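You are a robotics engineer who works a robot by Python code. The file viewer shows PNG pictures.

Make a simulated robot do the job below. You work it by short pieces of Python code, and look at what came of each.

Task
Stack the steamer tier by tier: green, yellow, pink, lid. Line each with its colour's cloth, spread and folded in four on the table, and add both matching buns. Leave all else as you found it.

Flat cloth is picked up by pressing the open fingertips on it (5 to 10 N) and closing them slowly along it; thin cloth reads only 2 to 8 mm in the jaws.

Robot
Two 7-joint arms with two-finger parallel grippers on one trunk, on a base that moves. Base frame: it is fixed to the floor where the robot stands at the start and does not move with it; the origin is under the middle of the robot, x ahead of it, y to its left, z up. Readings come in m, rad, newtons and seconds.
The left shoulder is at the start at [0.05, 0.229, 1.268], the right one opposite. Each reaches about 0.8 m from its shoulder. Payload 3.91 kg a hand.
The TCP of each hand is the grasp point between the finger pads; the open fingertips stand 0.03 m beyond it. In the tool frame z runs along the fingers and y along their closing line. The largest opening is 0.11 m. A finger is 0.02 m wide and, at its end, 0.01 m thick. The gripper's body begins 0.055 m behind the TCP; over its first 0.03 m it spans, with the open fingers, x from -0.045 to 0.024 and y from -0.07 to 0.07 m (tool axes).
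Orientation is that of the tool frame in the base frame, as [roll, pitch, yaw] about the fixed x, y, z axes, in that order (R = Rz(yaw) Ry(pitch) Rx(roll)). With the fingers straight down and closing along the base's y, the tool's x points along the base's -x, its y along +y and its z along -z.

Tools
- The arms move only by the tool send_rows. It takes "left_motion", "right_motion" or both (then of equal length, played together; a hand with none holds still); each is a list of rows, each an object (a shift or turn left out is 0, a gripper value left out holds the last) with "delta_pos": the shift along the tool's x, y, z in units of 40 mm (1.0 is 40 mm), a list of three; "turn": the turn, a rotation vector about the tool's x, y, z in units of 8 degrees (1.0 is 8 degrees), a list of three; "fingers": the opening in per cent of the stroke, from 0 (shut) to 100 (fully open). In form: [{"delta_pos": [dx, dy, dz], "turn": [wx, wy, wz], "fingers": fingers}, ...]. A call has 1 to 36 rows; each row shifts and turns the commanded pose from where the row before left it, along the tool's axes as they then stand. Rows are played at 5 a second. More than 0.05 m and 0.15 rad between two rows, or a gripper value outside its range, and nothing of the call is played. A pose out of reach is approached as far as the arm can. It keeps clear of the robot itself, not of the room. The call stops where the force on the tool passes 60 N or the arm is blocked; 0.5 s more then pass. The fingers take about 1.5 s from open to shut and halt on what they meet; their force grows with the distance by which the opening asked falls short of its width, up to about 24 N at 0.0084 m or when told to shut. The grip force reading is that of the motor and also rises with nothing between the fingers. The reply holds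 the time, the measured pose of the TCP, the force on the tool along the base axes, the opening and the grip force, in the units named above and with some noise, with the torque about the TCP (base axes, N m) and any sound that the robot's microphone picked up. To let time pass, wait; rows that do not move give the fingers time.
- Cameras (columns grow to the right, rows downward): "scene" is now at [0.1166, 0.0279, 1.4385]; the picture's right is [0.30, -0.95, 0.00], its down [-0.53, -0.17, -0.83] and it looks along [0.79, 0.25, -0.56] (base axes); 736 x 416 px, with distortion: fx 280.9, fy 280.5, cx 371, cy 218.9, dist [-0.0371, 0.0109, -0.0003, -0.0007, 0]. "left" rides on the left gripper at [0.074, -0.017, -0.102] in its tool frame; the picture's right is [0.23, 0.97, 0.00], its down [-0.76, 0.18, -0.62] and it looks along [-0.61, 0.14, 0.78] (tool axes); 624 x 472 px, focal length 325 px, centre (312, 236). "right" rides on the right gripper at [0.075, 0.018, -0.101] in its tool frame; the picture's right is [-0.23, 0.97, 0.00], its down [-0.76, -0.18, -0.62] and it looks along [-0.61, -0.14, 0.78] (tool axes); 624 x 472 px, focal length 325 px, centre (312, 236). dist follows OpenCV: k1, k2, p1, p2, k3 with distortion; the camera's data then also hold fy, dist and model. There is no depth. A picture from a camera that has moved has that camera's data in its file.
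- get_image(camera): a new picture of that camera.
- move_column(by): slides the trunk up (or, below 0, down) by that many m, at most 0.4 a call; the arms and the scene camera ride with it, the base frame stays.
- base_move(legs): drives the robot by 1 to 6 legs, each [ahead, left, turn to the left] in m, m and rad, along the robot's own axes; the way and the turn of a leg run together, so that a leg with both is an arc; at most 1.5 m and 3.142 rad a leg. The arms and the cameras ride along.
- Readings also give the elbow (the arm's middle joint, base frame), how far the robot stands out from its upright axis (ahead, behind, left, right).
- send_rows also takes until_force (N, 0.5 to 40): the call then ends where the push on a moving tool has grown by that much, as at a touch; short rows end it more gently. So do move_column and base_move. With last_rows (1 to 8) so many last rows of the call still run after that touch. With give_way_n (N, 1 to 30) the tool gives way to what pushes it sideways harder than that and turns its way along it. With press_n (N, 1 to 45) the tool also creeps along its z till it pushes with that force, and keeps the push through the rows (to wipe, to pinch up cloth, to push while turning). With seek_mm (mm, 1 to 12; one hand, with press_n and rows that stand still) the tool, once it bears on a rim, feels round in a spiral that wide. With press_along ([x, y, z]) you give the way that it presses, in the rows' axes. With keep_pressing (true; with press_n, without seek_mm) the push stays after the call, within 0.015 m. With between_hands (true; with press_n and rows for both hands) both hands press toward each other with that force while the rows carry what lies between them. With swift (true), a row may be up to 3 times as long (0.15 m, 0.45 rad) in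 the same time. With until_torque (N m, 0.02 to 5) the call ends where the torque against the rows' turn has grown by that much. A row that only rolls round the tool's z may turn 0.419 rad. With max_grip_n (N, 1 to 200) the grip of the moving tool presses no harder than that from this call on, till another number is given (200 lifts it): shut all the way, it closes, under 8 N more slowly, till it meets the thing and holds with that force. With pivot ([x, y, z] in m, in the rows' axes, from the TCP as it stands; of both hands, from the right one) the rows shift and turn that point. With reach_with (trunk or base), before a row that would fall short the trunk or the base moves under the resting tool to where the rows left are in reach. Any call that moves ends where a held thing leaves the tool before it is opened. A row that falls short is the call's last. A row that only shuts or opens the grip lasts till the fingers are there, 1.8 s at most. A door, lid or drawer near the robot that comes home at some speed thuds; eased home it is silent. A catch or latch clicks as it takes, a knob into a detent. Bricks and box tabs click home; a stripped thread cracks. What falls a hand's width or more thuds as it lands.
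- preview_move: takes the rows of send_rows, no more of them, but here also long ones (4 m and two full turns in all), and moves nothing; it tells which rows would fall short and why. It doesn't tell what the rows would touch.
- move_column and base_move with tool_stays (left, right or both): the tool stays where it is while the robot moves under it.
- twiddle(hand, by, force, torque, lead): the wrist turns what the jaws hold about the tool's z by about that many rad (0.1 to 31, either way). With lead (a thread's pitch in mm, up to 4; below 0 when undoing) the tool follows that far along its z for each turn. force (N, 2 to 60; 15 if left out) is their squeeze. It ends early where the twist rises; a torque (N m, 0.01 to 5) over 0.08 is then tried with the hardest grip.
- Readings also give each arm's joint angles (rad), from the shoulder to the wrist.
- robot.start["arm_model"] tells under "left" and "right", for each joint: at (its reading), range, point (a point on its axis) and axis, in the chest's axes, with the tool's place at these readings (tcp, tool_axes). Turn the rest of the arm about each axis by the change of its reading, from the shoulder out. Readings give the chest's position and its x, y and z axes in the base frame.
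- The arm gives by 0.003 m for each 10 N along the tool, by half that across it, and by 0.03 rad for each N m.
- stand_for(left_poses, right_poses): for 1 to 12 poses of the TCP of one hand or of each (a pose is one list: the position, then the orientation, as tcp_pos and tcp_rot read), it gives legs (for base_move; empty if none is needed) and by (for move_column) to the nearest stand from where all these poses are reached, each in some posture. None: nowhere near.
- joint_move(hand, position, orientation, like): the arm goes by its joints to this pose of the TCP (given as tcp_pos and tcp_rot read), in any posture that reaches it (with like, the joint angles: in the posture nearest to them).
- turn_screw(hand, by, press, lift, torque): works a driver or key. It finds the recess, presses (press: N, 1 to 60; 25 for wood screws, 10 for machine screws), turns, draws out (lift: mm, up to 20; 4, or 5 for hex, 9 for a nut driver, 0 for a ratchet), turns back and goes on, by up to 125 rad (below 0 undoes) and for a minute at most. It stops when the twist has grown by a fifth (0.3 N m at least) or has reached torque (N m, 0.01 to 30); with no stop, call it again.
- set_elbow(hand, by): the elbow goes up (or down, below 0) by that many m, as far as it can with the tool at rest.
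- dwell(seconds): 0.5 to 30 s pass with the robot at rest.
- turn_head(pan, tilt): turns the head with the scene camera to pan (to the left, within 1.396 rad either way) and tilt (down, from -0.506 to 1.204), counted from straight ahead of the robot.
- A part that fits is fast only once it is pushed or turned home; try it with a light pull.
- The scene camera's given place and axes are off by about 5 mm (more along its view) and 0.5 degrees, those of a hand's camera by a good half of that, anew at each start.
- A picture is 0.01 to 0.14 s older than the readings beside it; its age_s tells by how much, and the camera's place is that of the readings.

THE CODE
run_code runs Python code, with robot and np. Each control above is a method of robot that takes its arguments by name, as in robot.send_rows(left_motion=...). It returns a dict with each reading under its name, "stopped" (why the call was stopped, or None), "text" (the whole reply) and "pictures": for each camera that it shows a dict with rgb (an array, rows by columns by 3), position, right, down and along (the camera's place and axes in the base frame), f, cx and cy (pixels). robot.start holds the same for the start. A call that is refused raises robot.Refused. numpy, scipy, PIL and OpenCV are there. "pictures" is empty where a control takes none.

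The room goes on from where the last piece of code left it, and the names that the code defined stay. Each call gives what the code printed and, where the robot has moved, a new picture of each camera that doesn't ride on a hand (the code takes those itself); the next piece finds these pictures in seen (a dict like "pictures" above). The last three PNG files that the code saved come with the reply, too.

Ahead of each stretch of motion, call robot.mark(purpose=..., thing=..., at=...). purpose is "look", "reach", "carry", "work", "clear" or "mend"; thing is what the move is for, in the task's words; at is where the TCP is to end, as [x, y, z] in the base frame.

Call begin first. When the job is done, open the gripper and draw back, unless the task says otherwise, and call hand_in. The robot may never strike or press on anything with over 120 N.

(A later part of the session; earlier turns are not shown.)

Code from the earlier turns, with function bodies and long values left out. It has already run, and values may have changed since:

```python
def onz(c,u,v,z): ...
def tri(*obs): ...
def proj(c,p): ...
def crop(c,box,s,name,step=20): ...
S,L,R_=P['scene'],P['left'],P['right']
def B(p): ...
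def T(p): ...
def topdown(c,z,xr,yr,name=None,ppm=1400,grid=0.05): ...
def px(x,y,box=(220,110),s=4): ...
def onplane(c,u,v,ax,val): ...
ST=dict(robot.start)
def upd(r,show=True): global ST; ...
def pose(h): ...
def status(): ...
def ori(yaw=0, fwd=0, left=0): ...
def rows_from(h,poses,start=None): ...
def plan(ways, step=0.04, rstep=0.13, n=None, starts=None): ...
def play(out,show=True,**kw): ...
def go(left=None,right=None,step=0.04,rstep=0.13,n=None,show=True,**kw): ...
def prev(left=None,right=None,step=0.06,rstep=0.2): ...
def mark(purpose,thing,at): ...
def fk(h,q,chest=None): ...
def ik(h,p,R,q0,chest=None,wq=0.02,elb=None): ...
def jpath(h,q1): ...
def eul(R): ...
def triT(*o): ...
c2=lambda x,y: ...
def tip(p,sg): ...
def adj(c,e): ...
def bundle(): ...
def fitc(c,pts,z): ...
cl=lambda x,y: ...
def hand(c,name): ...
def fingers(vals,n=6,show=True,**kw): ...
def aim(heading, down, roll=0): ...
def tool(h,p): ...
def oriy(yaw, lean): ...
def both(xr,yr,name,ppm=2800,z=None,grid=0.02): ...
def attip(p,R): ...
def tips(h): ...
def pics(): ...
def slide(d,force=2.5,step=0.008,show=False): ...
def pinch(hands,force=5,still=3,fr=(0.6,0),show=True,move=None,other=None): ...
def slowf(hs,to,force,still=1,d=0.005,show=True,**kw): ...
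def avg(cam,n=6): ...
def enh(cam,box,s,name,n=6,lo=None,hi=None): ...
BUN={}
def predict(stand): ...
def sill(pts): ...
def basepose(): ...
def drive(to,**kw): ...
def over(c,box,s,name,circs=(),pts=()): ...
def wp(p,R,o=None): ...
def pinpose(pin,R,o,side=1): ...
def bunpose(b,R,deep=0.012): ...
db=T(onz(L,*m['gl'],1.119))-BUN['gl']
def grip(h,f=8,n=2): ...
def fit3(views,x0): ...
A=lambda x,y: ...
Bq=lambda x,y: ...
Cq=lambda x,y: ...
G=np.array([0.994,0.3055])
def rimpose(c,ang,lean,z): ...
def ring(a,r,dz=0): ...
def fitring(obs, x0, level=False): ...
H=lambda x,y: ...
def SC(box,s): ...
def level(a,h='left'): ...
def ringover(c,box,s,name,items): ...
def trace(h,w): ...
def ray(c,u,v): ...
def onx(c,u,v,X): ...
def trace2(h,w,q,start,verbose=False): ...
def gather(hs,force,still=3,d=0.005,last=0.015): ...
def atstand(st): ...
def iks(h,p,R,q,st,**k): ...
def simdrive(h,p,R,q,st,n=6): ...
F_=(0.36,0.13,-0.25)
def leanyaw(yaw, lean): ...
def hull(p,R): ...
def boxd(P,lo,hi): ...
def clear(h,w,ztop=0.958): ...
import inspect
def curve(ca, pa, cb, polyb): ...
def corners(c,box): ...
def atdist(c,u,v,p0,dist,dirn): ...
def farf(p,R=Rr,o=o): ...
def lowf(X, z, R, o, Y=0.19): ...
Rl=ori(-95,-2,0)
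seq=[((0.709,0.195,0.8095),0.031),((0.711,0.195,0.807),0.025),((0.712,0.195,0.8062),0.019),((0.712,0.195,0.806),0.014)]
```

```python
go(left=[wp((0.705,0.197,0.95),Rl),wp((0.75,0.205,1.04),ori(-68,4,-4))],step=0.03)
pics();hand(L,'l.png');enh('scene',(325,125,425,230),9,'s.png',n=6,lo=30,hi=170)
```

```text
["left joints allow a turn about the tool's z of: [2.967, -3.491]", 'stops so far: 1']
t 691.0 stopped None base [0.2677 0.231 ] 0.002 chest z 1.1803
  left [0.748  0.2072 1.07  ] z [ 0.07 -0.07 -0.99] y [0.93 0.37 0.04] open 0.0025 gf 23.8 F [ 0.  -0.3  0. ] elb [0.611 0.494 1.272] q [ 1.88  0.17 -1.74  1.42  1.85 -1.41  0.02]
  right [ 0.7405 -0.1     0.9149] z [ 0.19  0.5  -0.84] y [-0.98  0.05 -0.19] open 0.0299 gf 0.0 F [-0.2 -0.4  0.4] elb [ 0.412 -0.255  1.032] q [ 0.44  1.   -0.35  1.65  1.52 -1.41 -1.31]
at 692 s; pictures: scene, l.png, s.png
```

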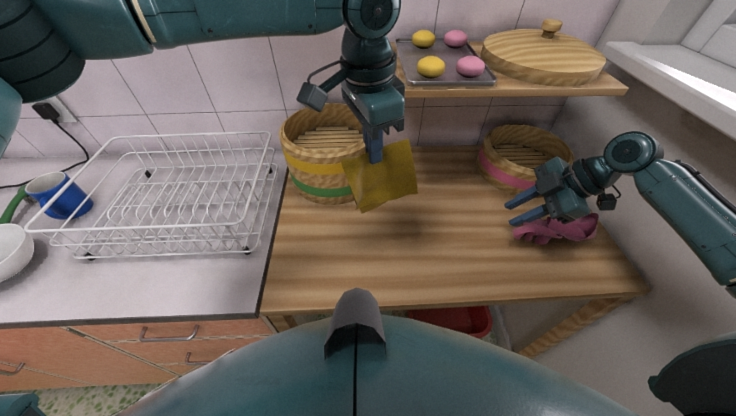

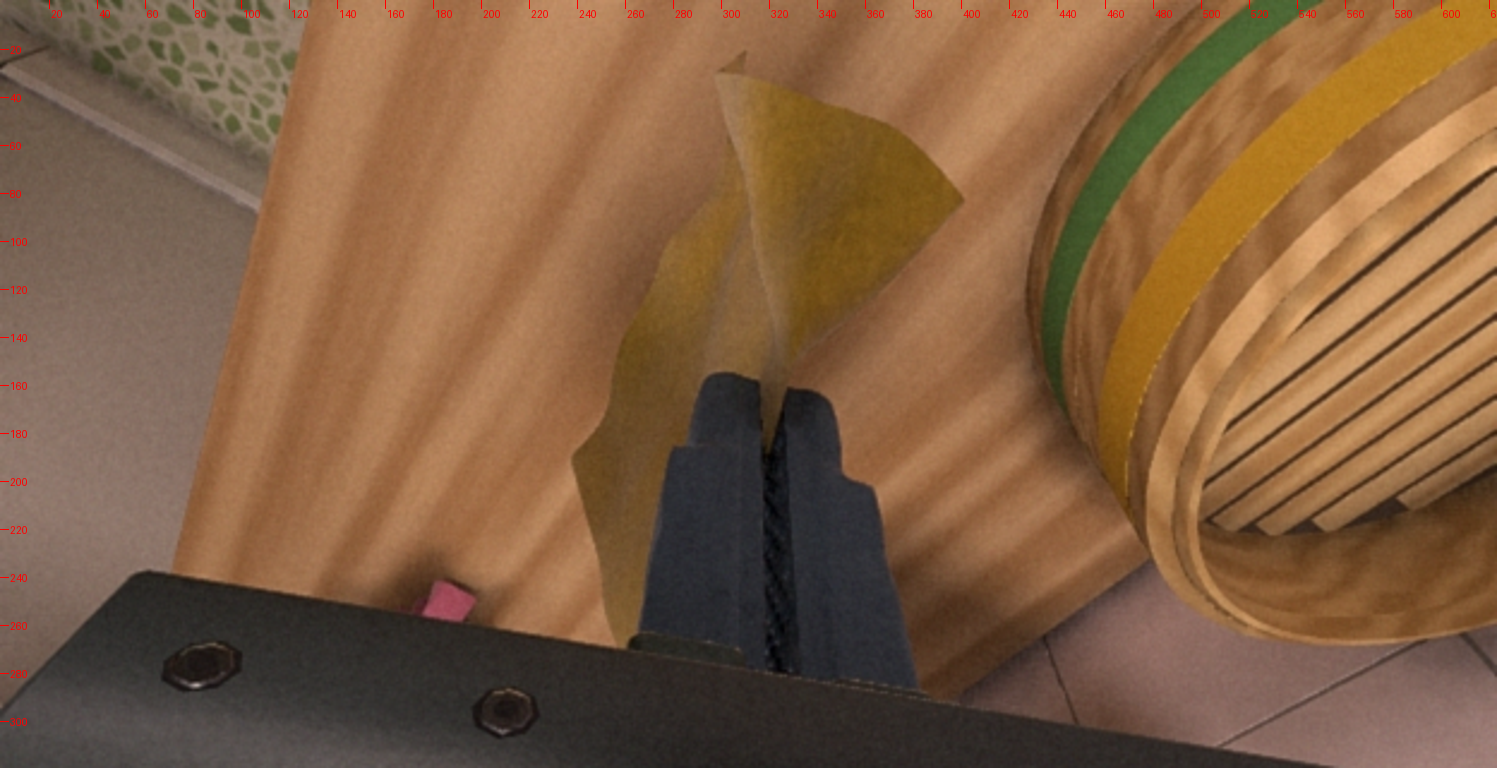

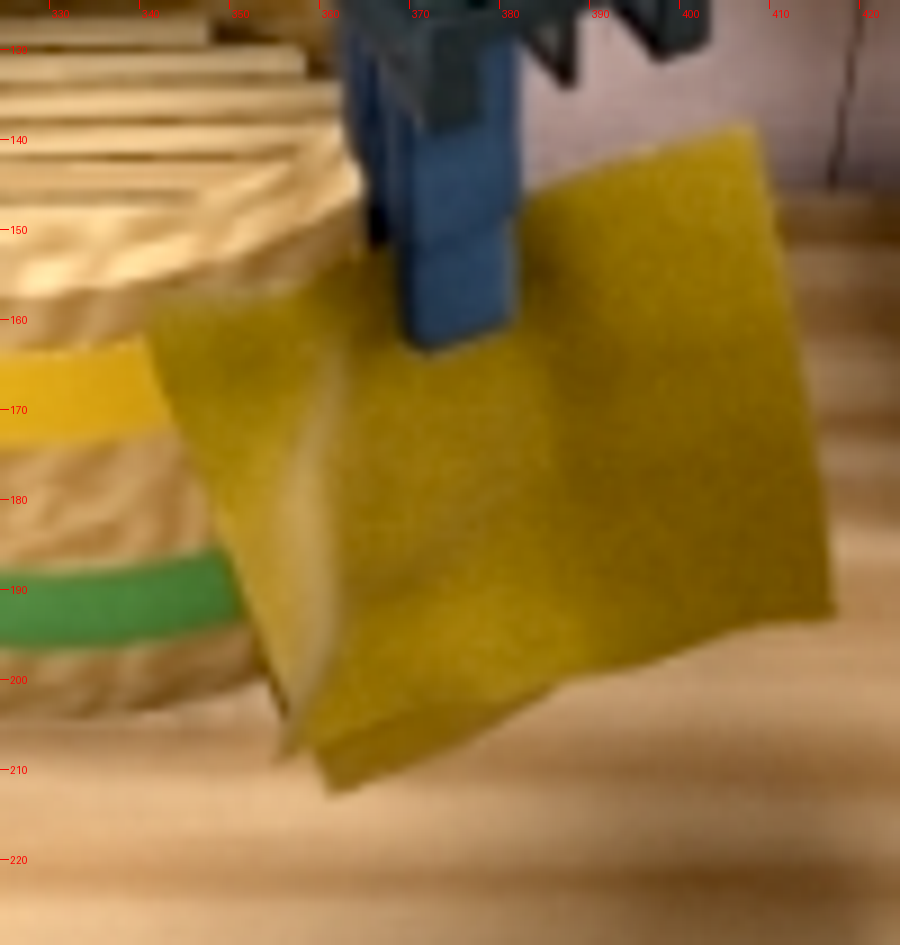

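```python
mark('carry','yellow cloth',pose('left')[0])
upd(robot.set_elbow(hand='right',by=-0.09))
if ST['right_elbow'][2]<0.96 if 'right_elbow' in ST else True:
    print([k for k in ST if 'elbow' in k])
    r=drive(F_,tool_stays='both')
pics();hand(L,'l.png')
```

```text
t 693.2 stopped None base [0.2677 0.231 ] 0.002 chest z 1.1809
  left [0.7478 0.2073 1.0696] z [ 0.07 -0.07 -1.  ] y [0.93 0.37 0.04] open 0.0025 gf 24.2 F [-0.  -0.2 -0.1] elb [0.611 0.494 1.272] q [ 1.88  0.17 -1.74  1.43  1.85 -1.41  0.02]
  right [ 0.7403 -0.0995  0.9147] z [ 0.19  0.5  -0.84] y [-0.98  0.05 -0.19] open 0.0299 gf 0.0 F [-0.9  0.  -0.1] elb [ 0.432 -0.17   0.948] q [ 0.37  0.58  0.11  1.65  1.12 -1.83 -1.42]
['left_elbow', 'right_elbow']
t 696.8 stopped None base [0.3601 0.1315] -0.249 chest z 1.1807
  left [0.7488 0.2075 1.0695] z [ 0.07 -0.07 -1.  ] y [0.93 0.37 0.04] open 0.0025 gf 23.7 F [-0.3 -0.2  0.1] elb [0.702 0.519 1.272] q [ 2.05  0.9  -1.81  2.22  1.82 -1.43  0.34]
  right [ 0.7403 -0.0991  0.9146] z [ 0.2   0.49 -0.85] y [-0.98  0.06 -0.2 ] open 0.0299 gf 0.1 F [-0.7 -0.2  0.3] elb [ 0.451 -0.224  0.912] q [ 0.37  0.32 -0.23  1.95  0.97 -1.85 -1.18]
[0.10409827720336762, -0.08880711114677446, -0.252] ['stops so far: 1']
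at 697 s; pictures: scene, l.png
```

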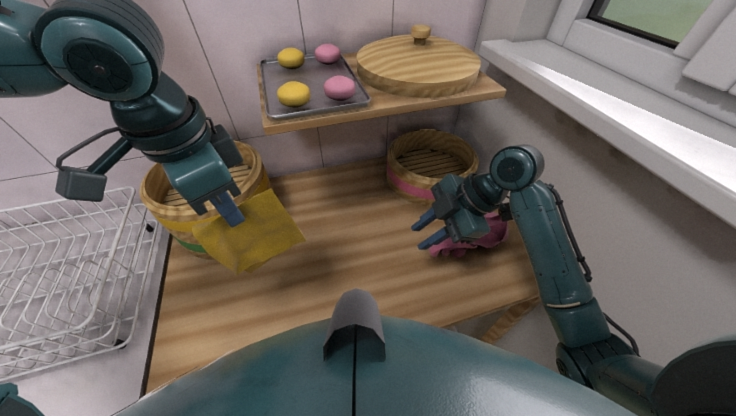

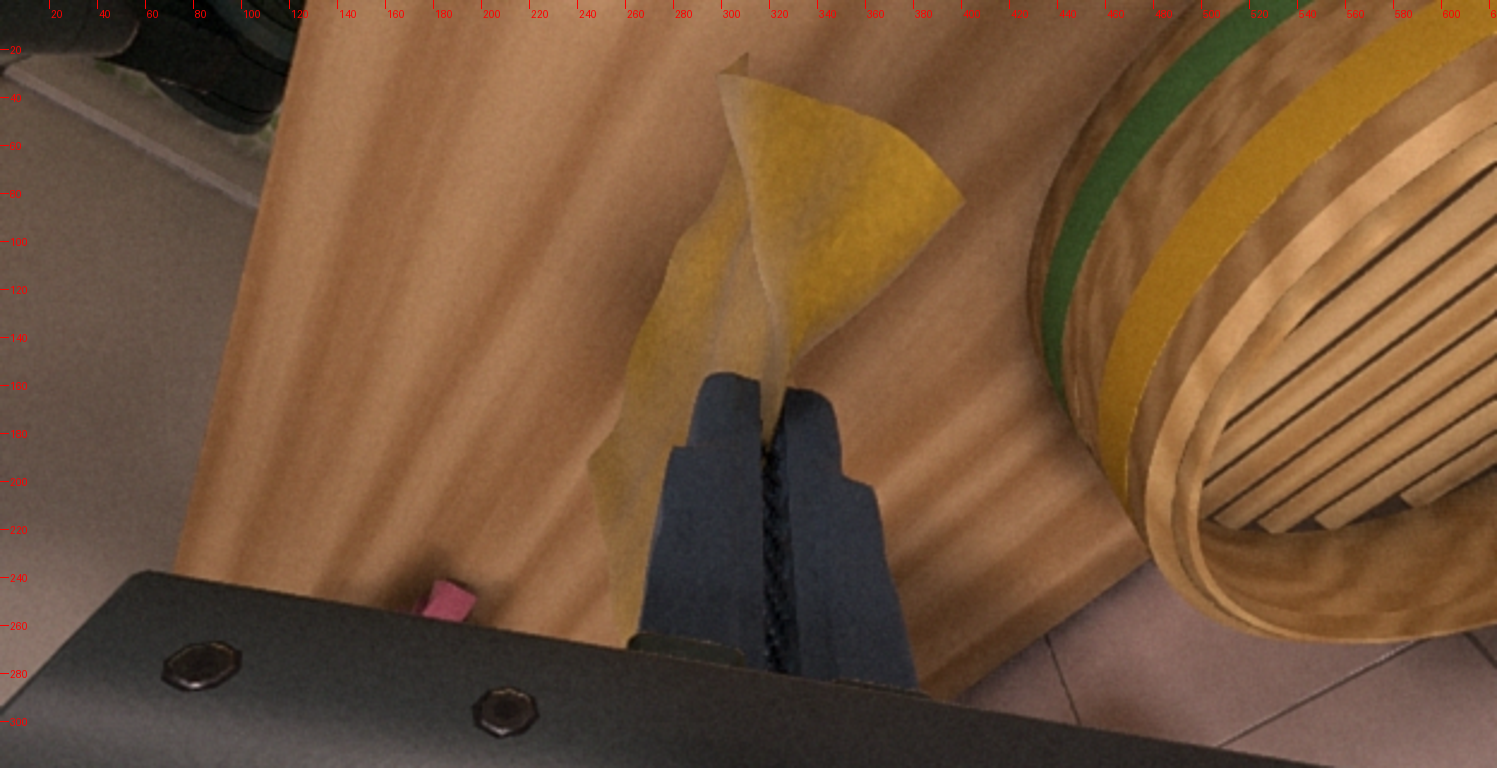

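```python
P=[(0.82,0.2,1.055),(0.862,0.187,1.035),(0.915,0.228,1.022),(0.957,0.275,0.995),(0.986,0.32,0.955)]
RY=[(-48,12),(-46,12),(-45,12),(-38,10),(-25,8)]
wl=[wp(p,leanyaw(*a)) for p,a in zip(P,RY)]
trace('left',wl);clear('left',wl);prev(left=wl)
```

```text
left sill 0.562 err 0.0 0.0 end q [ 1.75  0.8  -1.93  1.15  1.92 -1.4   0.1 ] elbow [0.737 0.489 1.215] wrist [0.999 0.348 1.173]
left shelf, stack, back wall, right wall [0.018 0.068 0.073 0.503]
every row is in reach
at 697 s; pictures: scene
```

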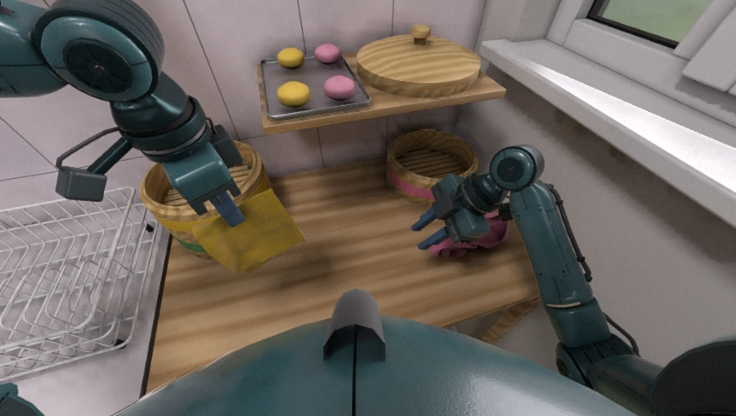

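```python
P=[(0.82,0.203,1.05),(0.858,0.192,1.04),(0.913,0.231,1.027),(0.957,0.275,0.998),(0.986,0.32,0.955)]
wl=[wp(p,leanyaw(*a)) for p,a in zip(P,RY)]
clear('left',wl)
mark('carry','yellow cloth',attip((1.004,0.35,0.912),leanyaw(-15,8)))
go(left=wl,step=0.02)
pics();hand(L,'l.png');crop(S,(120,120,290,270),6,'s.png',10)
```

```text
left shelf, stack, back wall, right wall [0.025 0.068 0.073 0.508]
["left joints allow a turn about the tool's z of: [3.142, -2.967]", 'stops so far: 1']
t 700.9 stopped None base [0.3602 0.1314] -0.249 chest z 1.1811
  left [0.9877 0.3242 0.9845] z [-0.05 -0.13 -0.99] y [ 0.42  0.9  -0.14] open 0.0025 gf 24.0 F [-0.1 -0.5  0.1] elb [0.736 0.49  1.214] q [ 1.74  0.81 -1.92  1.16  1.91 -1.4   0.11]
  right [ 0.7401 -0.0993  0.9147] z [ 0.2   0.49 -0.85] y [-0.98  0.06 -0.2 ] open 0.0299 gf 0.0 F [-0.6 -0.1  0.2] elb [ 0.451 -0.224  0.912] q [ 0.37  0.32 -0.23  1.95  0.97 -1.85 -1.18]
at 701 s; pictures: scene, l.png, s.png
```

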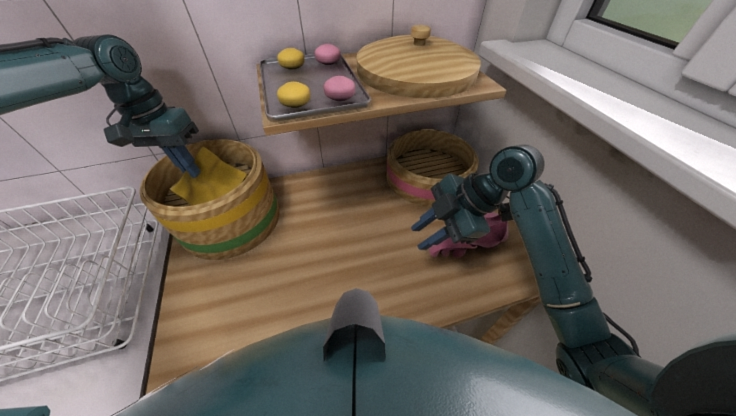

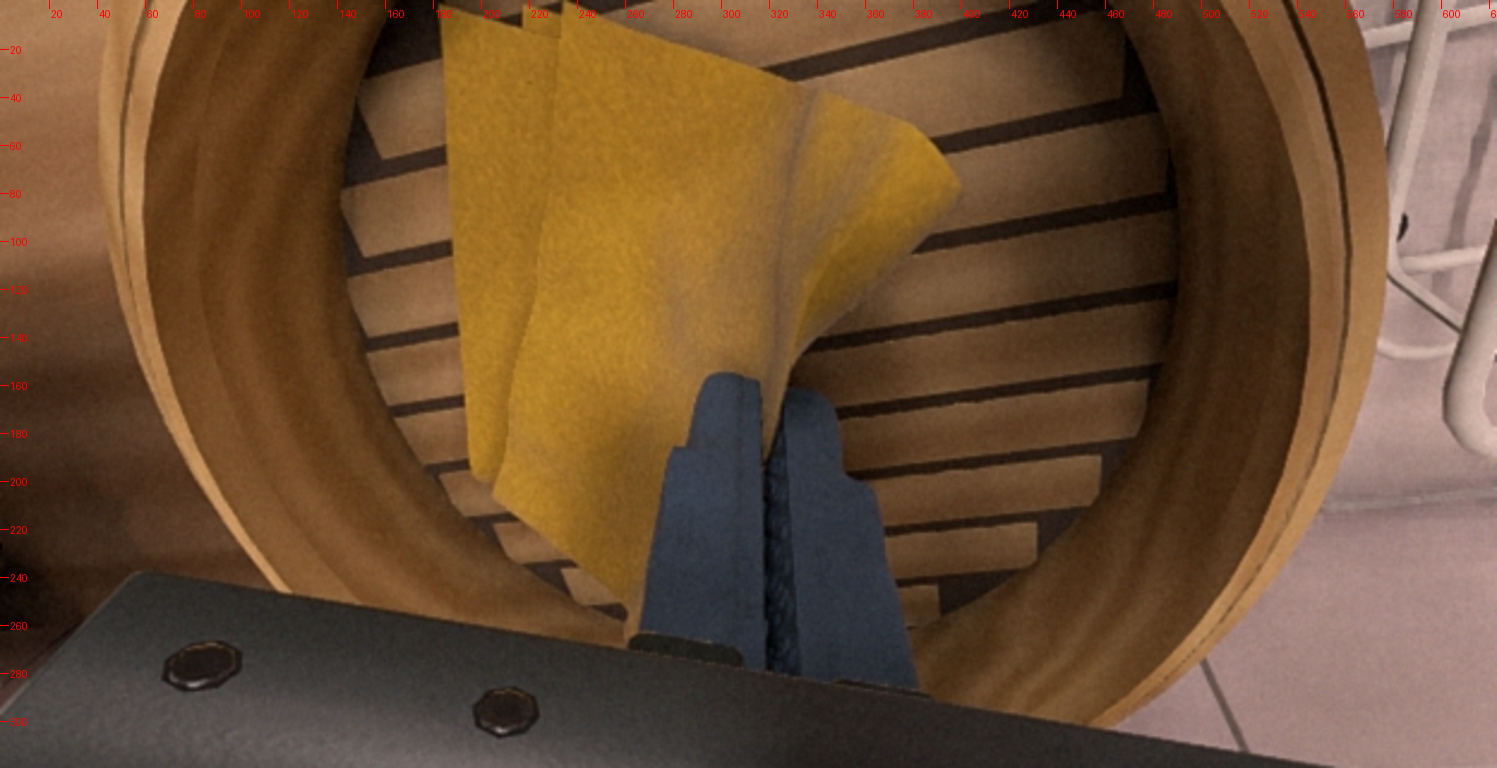

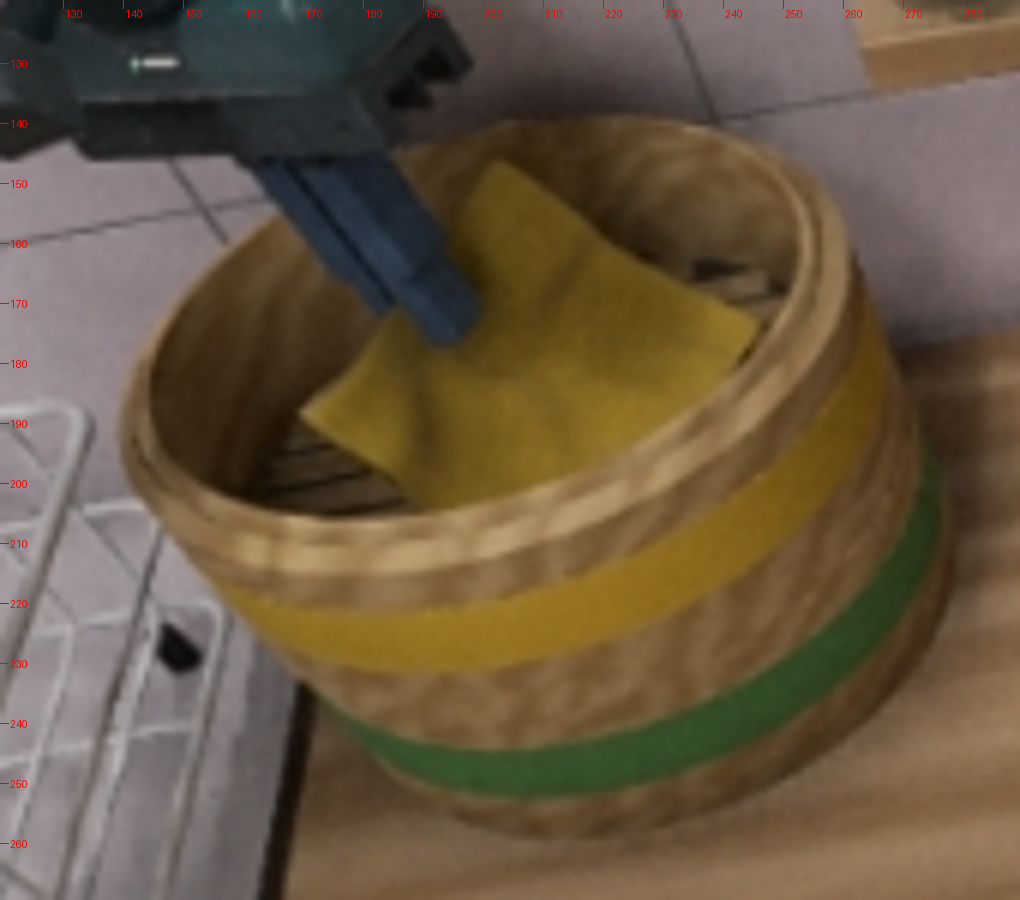

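```python
for uv in [(183,3),(234,2),(196,197),(205,206)]:
    a=T(onz(L,*uv,0.895));print(uv,a.round(3),np.hypot(*(a[:2]-G[:2])).round(3))
print(triT((S,169,188),(L,400,76)),tips('left'))
```

```text
(183, 3) [0.906 0.259 0.895] 0.099
(234, 2) [0.911 0.286 0.895] 0.085
(196, 197) [1.016 0.217 0.895] 0.091
(205, 206) [1.025 0.221 0.895] 0.09
(array([0.9471, 0.3589, 0.9624]), [0.0016, 0.0016]) [0.9861 0.3204 0.9548]
at 701 s; pictures: none, as the robot has not moved
```

```python
wl=[wp((0.998,0.341,0.93),leanyaw(-20,9)),wp((1.004,0.352,0.912),leanyaw(-18,10))]
trace('left',wl);clear('left',wl)
go(left=wl,step=0.015,show=False)
mark('clear','yellow cloth',(1.0,0.36,1.06))
upd(robot.send_rows(left_motion=[{'fingers':28}]),False)
wl=[wp((1.008,0.363,0.945),leanyaw(-18,10),0.035),wp((0.995,0.345,1.02),leanyaw(-22,5),0.05)]
clear('left',wl)
go(left=wl,step=0.03)
pics();hand(L,'l.png');crop(S,(120,120,290,270),6,'s.png',10)
```

```text
left sill 0.672 err 0.0 0.0 end q [ 1.64  0.8  -1.91  1.    1.95 -1.34  0.06] elbow [0.739 0.488 1.19 ] wrist [1.016 0.388 1.129]
left shelf, stack, back wall, right wall [0.121 0.028 0.058 0.631]
["left joints allow a turn about the tool's z of: [2.967, -2.967]", 'stops so far: 1']
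left shelf, stack, back wall, right wall [0.134 0.022 0.054 0.647]
["left joints allow a turn about the tool's z of: [3.142, -2.967]", 'stops so far: 1']
t 704.6 stopped None base [0.3601 0.1314] -0.249 chest z 1.1813
  left [0.9963 0.3472 1.0498] z [-0.03 -0.08 -1.  ] y [ 0.36  0.93 -0.09] open 0.0505 gf 0.0 F [-0.3 -0.4  0. ] elb [0.731 0.491 1.24 ] q [ 1.86  0.81 -1.9   1.1   1.88 -1.54  0.13]
  right [ 0.7401 -0.0994  0.9147] z [ 0.2   0.49 -0.85] y [-0.98  0.06 -0.2 ] open 0.0299 gf 0.0 F [-0.6 -0.1  0.1] elb [ 0.452 -0.224  0.913] q [ 0.37  0.32 -0.23  1.95  0.97 -1.85 -1.18]
at 705 s; pictures: scene, l.png, s.png
```

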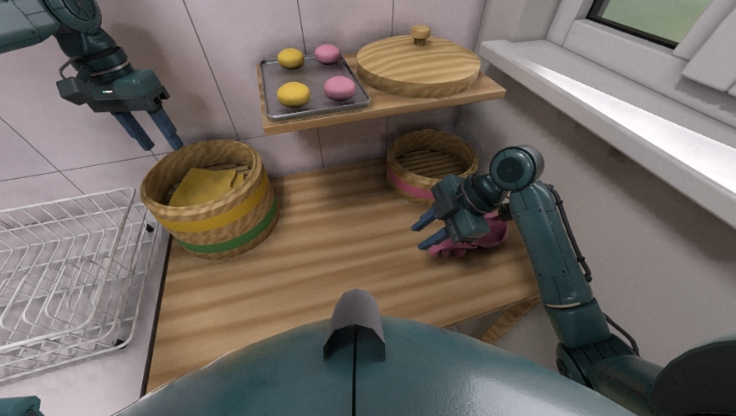

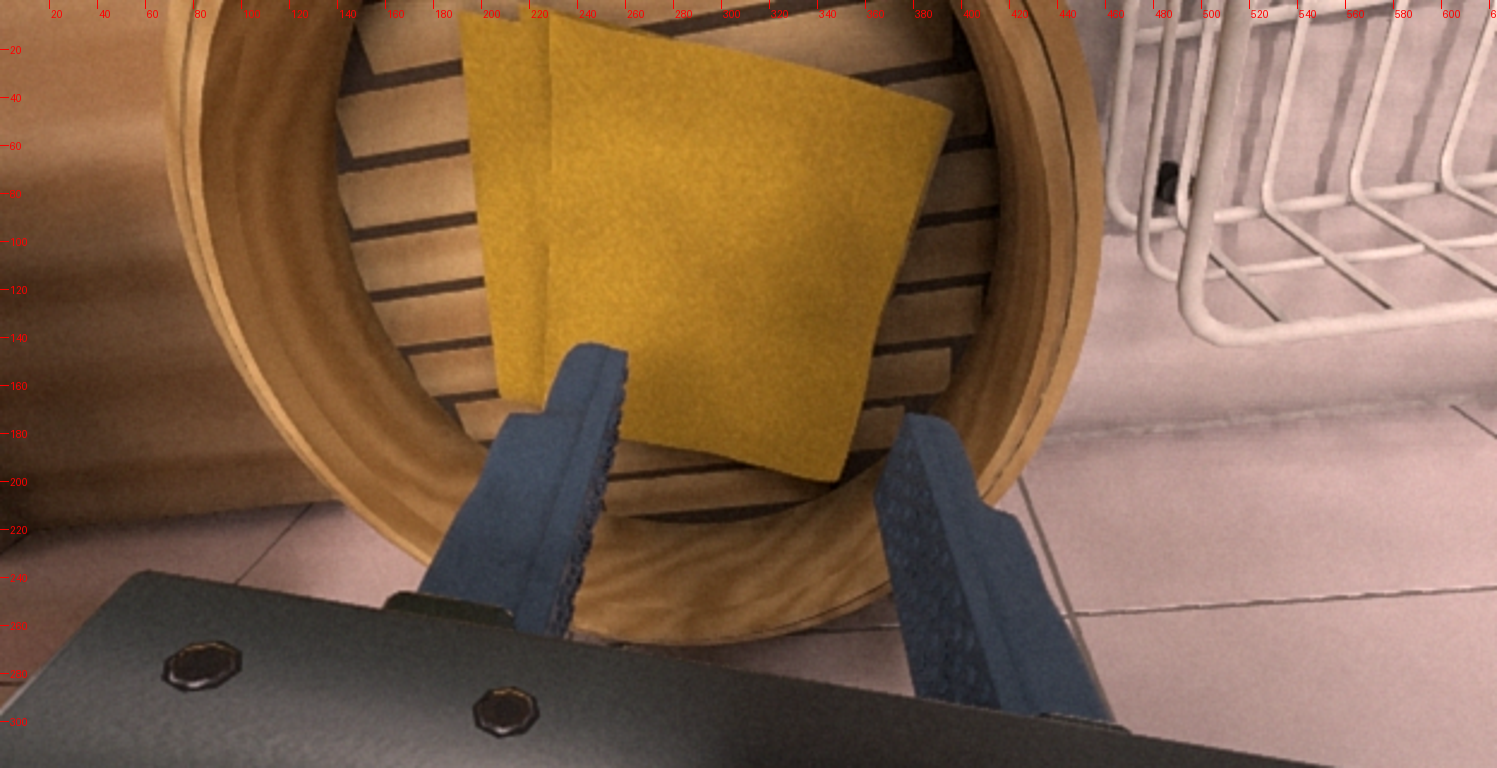

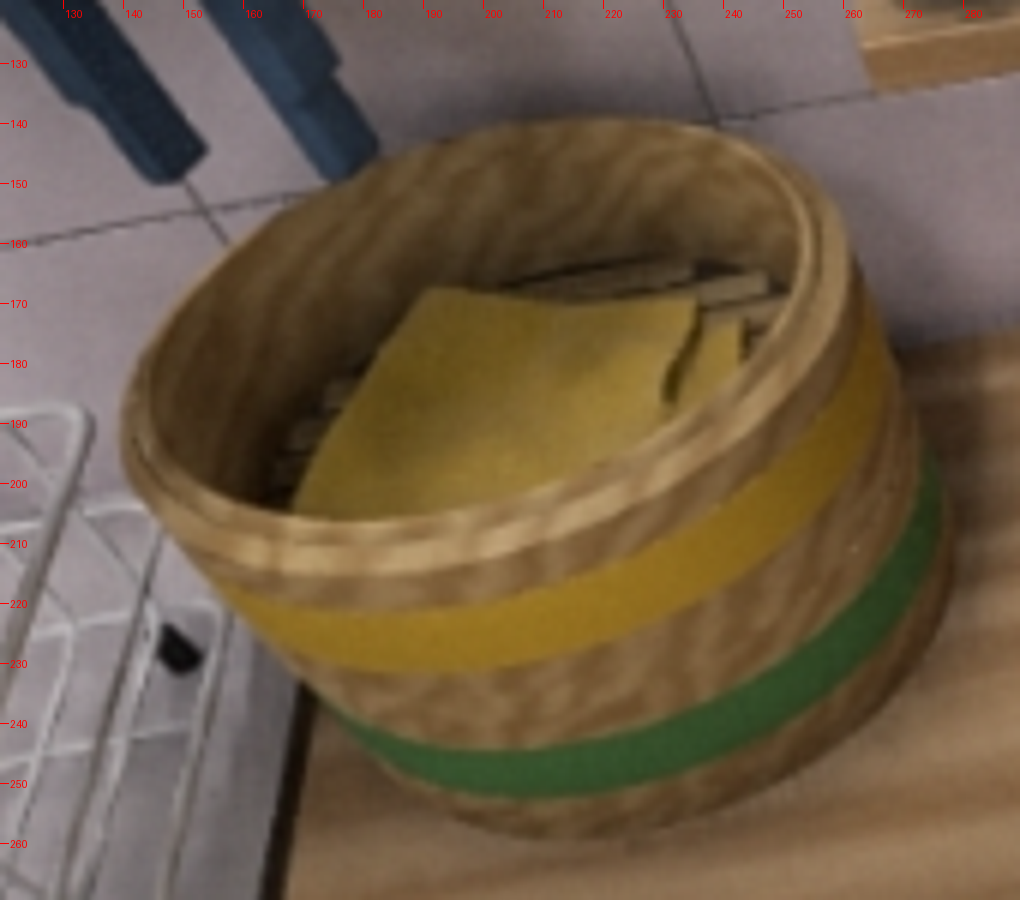

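```python
pts={'bot near':(191,5),'2nd':(216,4),'top near':(228,4),'crease near':(396,46),'crease far':(348,200),'bot far':(207,166),'top far':(226,170)}
W={k:T(onz(L,*uv,0.896)) for k,uv in pts.items()}
for k,a in W.items(): print(k,a.round(3),np.hypot(*(a[:2]-G[:2])).round(3))
for a,b in [('bot near','top near'),('bot near','crease near'),('top near','crease near'),('bot far','crease far'),('bot far','top far'),('crease near','crease far')]: print(a,b,np.linalg.norm(W[a]-W[b]).round(3))
```

```text
bot near [0.92  0.263 0.896] 0.085
2nd [0.922 0.28  0.896] 0.076
top near [0.923 0.288 0.896] 0.073
crease near [0.963 0.397 0.896] 0.097
crease far [1.082 0.355 0.896] 0.101
bot far [1.035 0.233 0.896] 0.083
top far [1.04  0.25  0.896] 0.073
bot near top near 0.025
bot near crease near 0.141
top near crease near 0.116
bot far crease far 0.131
bot far top far 0.017
crease near crease far 0.126
at 705 s; pictures: none, as the robot has not moved
```

```python
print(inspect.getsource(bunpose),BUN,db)
for k in ('yn','yf','pn','pf'): print(k,proj(S,B(BUN[k]+db)))
crop(S,(250,30,380,130),9,'s.png',10)
b=BUN['yn']+db;Rb=oriy(-35,25);g=bunpose(b,Rb,0.010)
wl=[wp((0.95,0.29,1.12),oriy(-26,12),0.064),wp((0.905,0.19,1.185),oriy(-33,22),0.064),(g-0.065*Rb[:,2],Rb,0.064)]
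print(g);trace('left',wl);clear('left',wl+[(g,Rb,0.064)]);prev(left=wl+[(g,Rb,0.064)])
```

```text
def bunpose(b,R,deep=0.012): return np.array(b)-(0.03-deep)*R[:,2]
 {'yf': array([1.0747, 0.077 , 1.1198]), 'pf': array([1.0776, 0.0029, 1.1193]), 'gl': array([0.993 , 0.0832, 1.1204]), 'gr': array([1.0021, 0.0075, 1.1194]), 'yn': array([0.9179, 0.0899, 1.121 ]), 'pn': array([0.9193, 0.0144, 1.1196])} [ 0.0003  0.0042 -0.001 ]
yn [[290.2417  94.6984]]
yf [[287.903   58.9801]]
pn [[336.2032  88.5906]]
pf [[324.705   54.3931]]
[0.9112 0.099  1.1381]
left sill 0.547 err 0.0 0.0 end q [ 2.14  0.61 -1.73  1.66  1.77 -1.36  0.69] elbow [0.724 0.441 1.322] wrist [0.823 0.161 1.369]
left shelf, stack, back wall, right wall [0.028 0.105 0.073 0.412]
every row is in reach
at 705 s; pictures: scene, s.png
```

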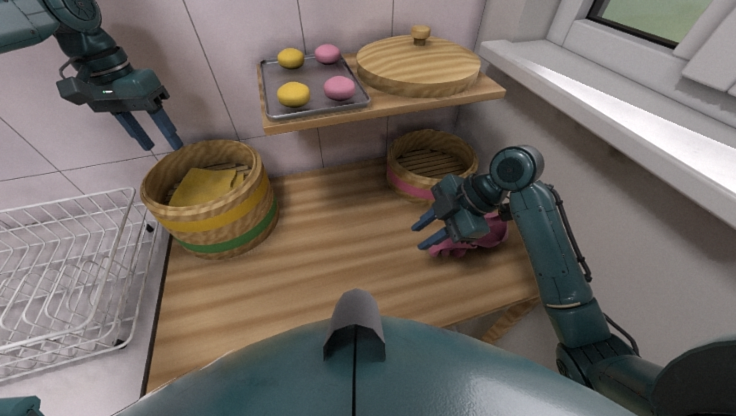

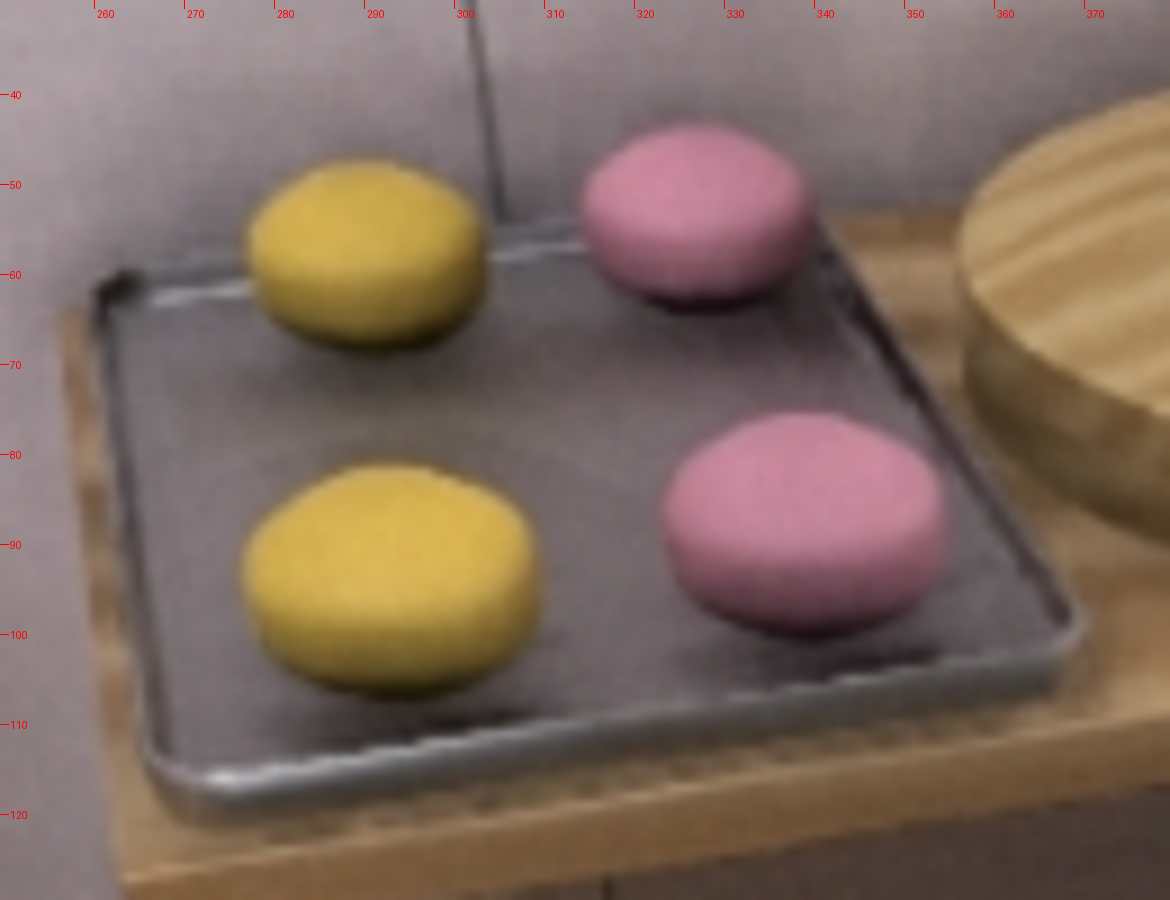

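```python
mark('reach','yellow bun',g)
go(left=wl,step=0.04)
pics();hand(L,'l.png')
def bunfit(c,b0,col,show=True):
    a=c['rgb'].astype(float);uv=proj(c,B(b0))[0]
    m=((a[...,0]-a[...,2])/(a.sum(2)+1)>0.28) if col=='y' else ((a[...,0]-a[...,1])/(a.sum(2)+1)>0.14)&(a[...,2]>a[...,1]*0.95)
    import cv2
    n,lab=cv2.connectedComponents(m.astype(np.uint8));k=lab[int(uv[1]),int(uv[0])];vs,us=np.nonzero(lab==k)
    return uv,(us.min(),us.max(),vs.min(),vs.max()),(us.mean(),vs.mean())
print(proj(L,B(b)))
```

```text
["left joints allow a turn about the tool's z of: [3.665, -2.618]", 'stops so far: 1']
t 707.2 stopped None base [0.3601 0.1314] -0.249 chest z 1.1806
  left [0.8874 0.1156 1.1967] z [ 0.35 -0.25 -0.91] y [ 0.58  0.82 -0.  ] open 0.0645 gf 0.1 F [0.2 0.1 0.3] elb [0.721 0.442 1.326] q [ 2.16  0.61 -1.76  1.66  1.79 -1.34  0.69]
  right [ 0.7402 -0.0992  0.9148] z [ 0.2   0.49 -0.85] y [-0.98  0.06 -0.2 ] open 0.0299 gf 0.1 F [-0.3  0.3  0. ] elb [ 0.451 -0.224  0.912] q [ 0.37  0.32 -0.23  1.95  0.97 -1.85 -1.18]
[[313.5731 137.5761]]
at 707 s; pictures: scene, l.png
```

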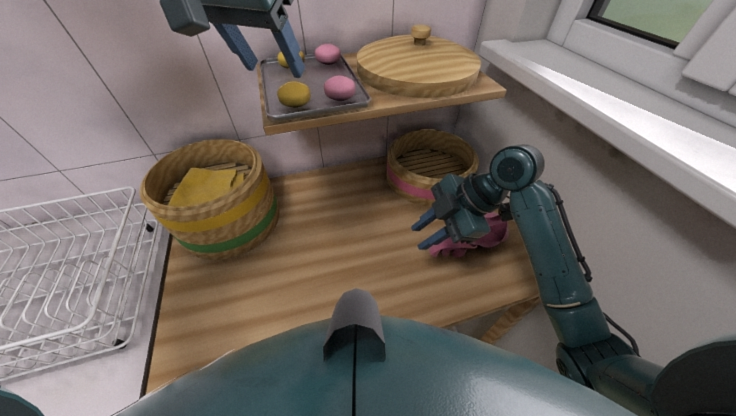

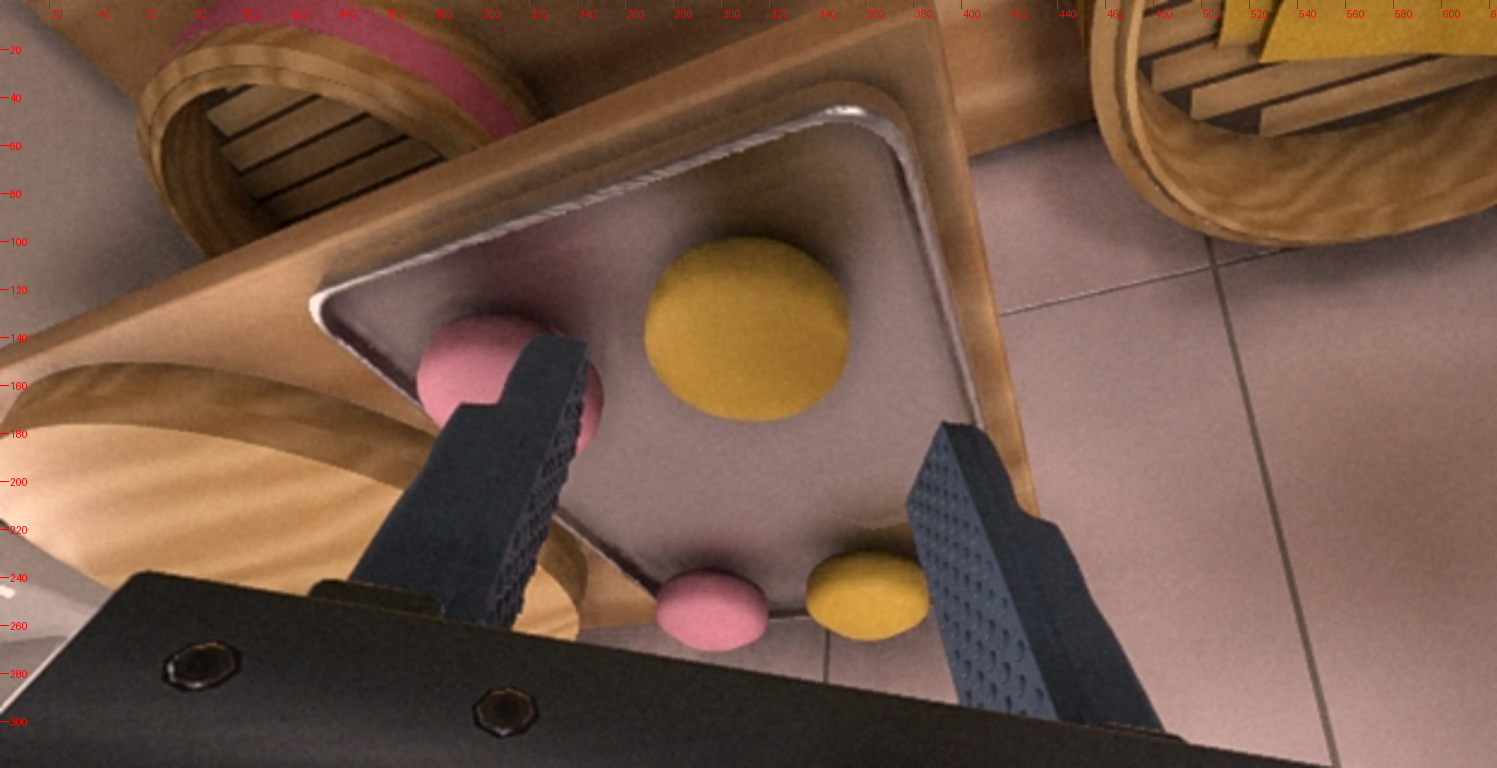

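```python
b=T(onz(L,311,136.5,1.12));print(b,T(onz(L,361,247,1.12)),T(onz(L,296,253.5,1.12)))
g=bunpose(b,Rb,0.008)
go(left=[(g,Rb,0.064)],step=0.025,show=False)
upd(robot.send_rows(left_motion=[{'fingers':0.0435/0.11*100}]*2,max_grip_n=6))
pics();hand(L,'l.png')
```

```text
[0.9169 0.093  1.12  ] [1.073  0.0806 1.12  ] [1.0746 0.007  1.12  ]
["left joints allow a turn about the tool's z of: [3.665, -2.269]", 'stops so far: 1']
t 710.5 stopped None base [0.3602 0.1314] -0.249 chest z 1.1804
  left [0.9093 0.0988 1.1406] z [ 0.35 -0.24 -0.91] y [0.58 0.82 0.  ] open 0.0471 gf 3.1 F [0.1 0.2 0.4] elb [0.737 0.426 1.305] q [ 2.06  0.56 -1.82  1.64  1.7  -1.23  0.71]
  right [ 0.7402 -0.0993  0.9147] z [ 0.2   0.49 -0.85] y [-0.98  0.06 -0.2 ] open 0.0299 gf 0.1 F [-0.3  0.2  0.2] elb [ 0.451 -0.224  0.912] q [ 0.37  0.32 -0.23  1.95  0.97 -1.85 -1.18]
at 710 s; pictures: scene, l.png
```

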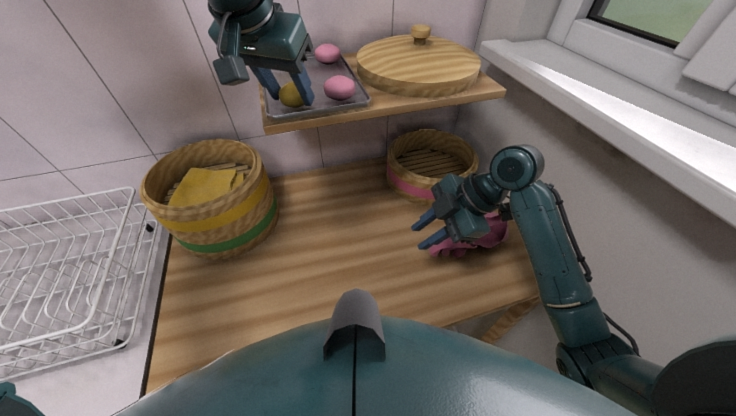

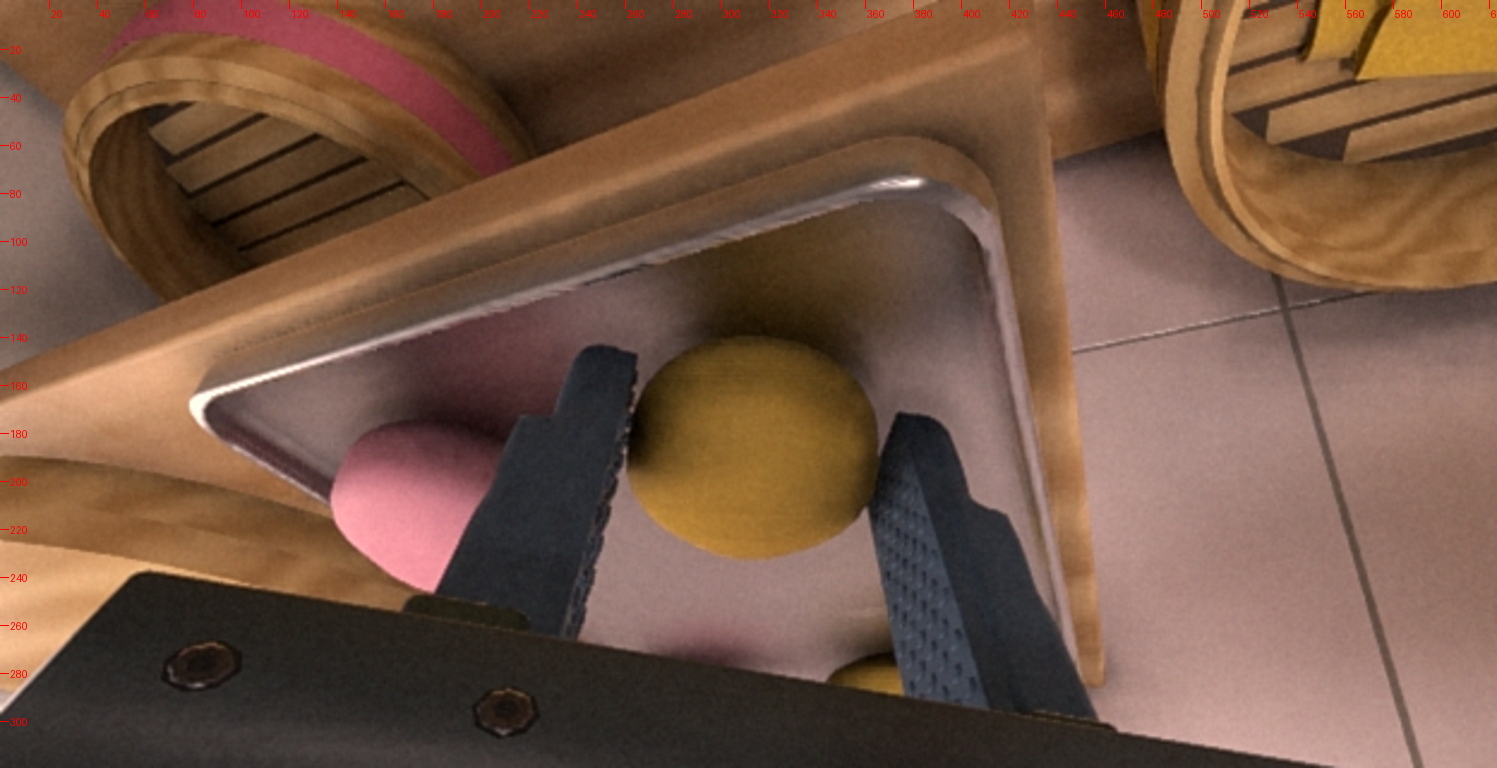

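```python
Rp=oriy(-19,18)
tgt=np.array([1.027,0.303,0.918])
wl=[(bunpose(b+[0,0.005,0.045],Rb,0.008),Rb),(bunpose((0.955,0.21,1.165),oriy(-28,22),0.008),oriy(-28,22)),(bunpose((1.015,0.295,1.07),Rp,0.008),Rp),(bunpose(tgt+[0,0,0.022],Rp,0.008),Rp)]
trace('left',wl);clear('left',wl+[(bunpose(tgt,Rp,0.008),Rp)])
mark('carry','yellow bun',bunpose(tgt,Rp,0.008))
r=go(left=wl,step=0.04)
pics();hand(L,'l.png')
```

```text
left sill 0.521 err 0.0 0.0 end q [ 1.75  0.84 -1.99  1.35  1.62 -1.03  0.43] elbow [0.731 0.5   1.212] wrist [0.965 0.324 1.142]
left shelf, stack, back wall, right wall [0.039 0.035 0.067 0.411]
["left joints allow a turn about the tool's z of: [3.316, -2.618]", 'stops so far: 1']
t 713.7 stopped None base [0.3602 0.1314] -0.249 chest z 1.1807
  left [1.0198 0.3042 0.9594] z [ 0.29 -0.1  -0.95] y [ 0.32  0.95 -0.  ] open 0.044 gf 3.3 F [0.2 0.1 0.2] elb [0.731 0.5   1.212] q [ 1.75  0.84 -2.    1.35  1.62 -1.03  0.44]
  right [ 0.7402 -0.0993  0.9148] z [ 0.2   0.49 -0.85] y [-0.98  0.06 -0.2 ] open 0.0299 gf 0.0 F [-0.6  0.1  0.4] elb [ 0.451 -0.224  0.912] q [ 0.37  0.32 -0.23  1.95  0.97 -1.85 -1.18]
at 714 s; pictures: scene, l.png
```

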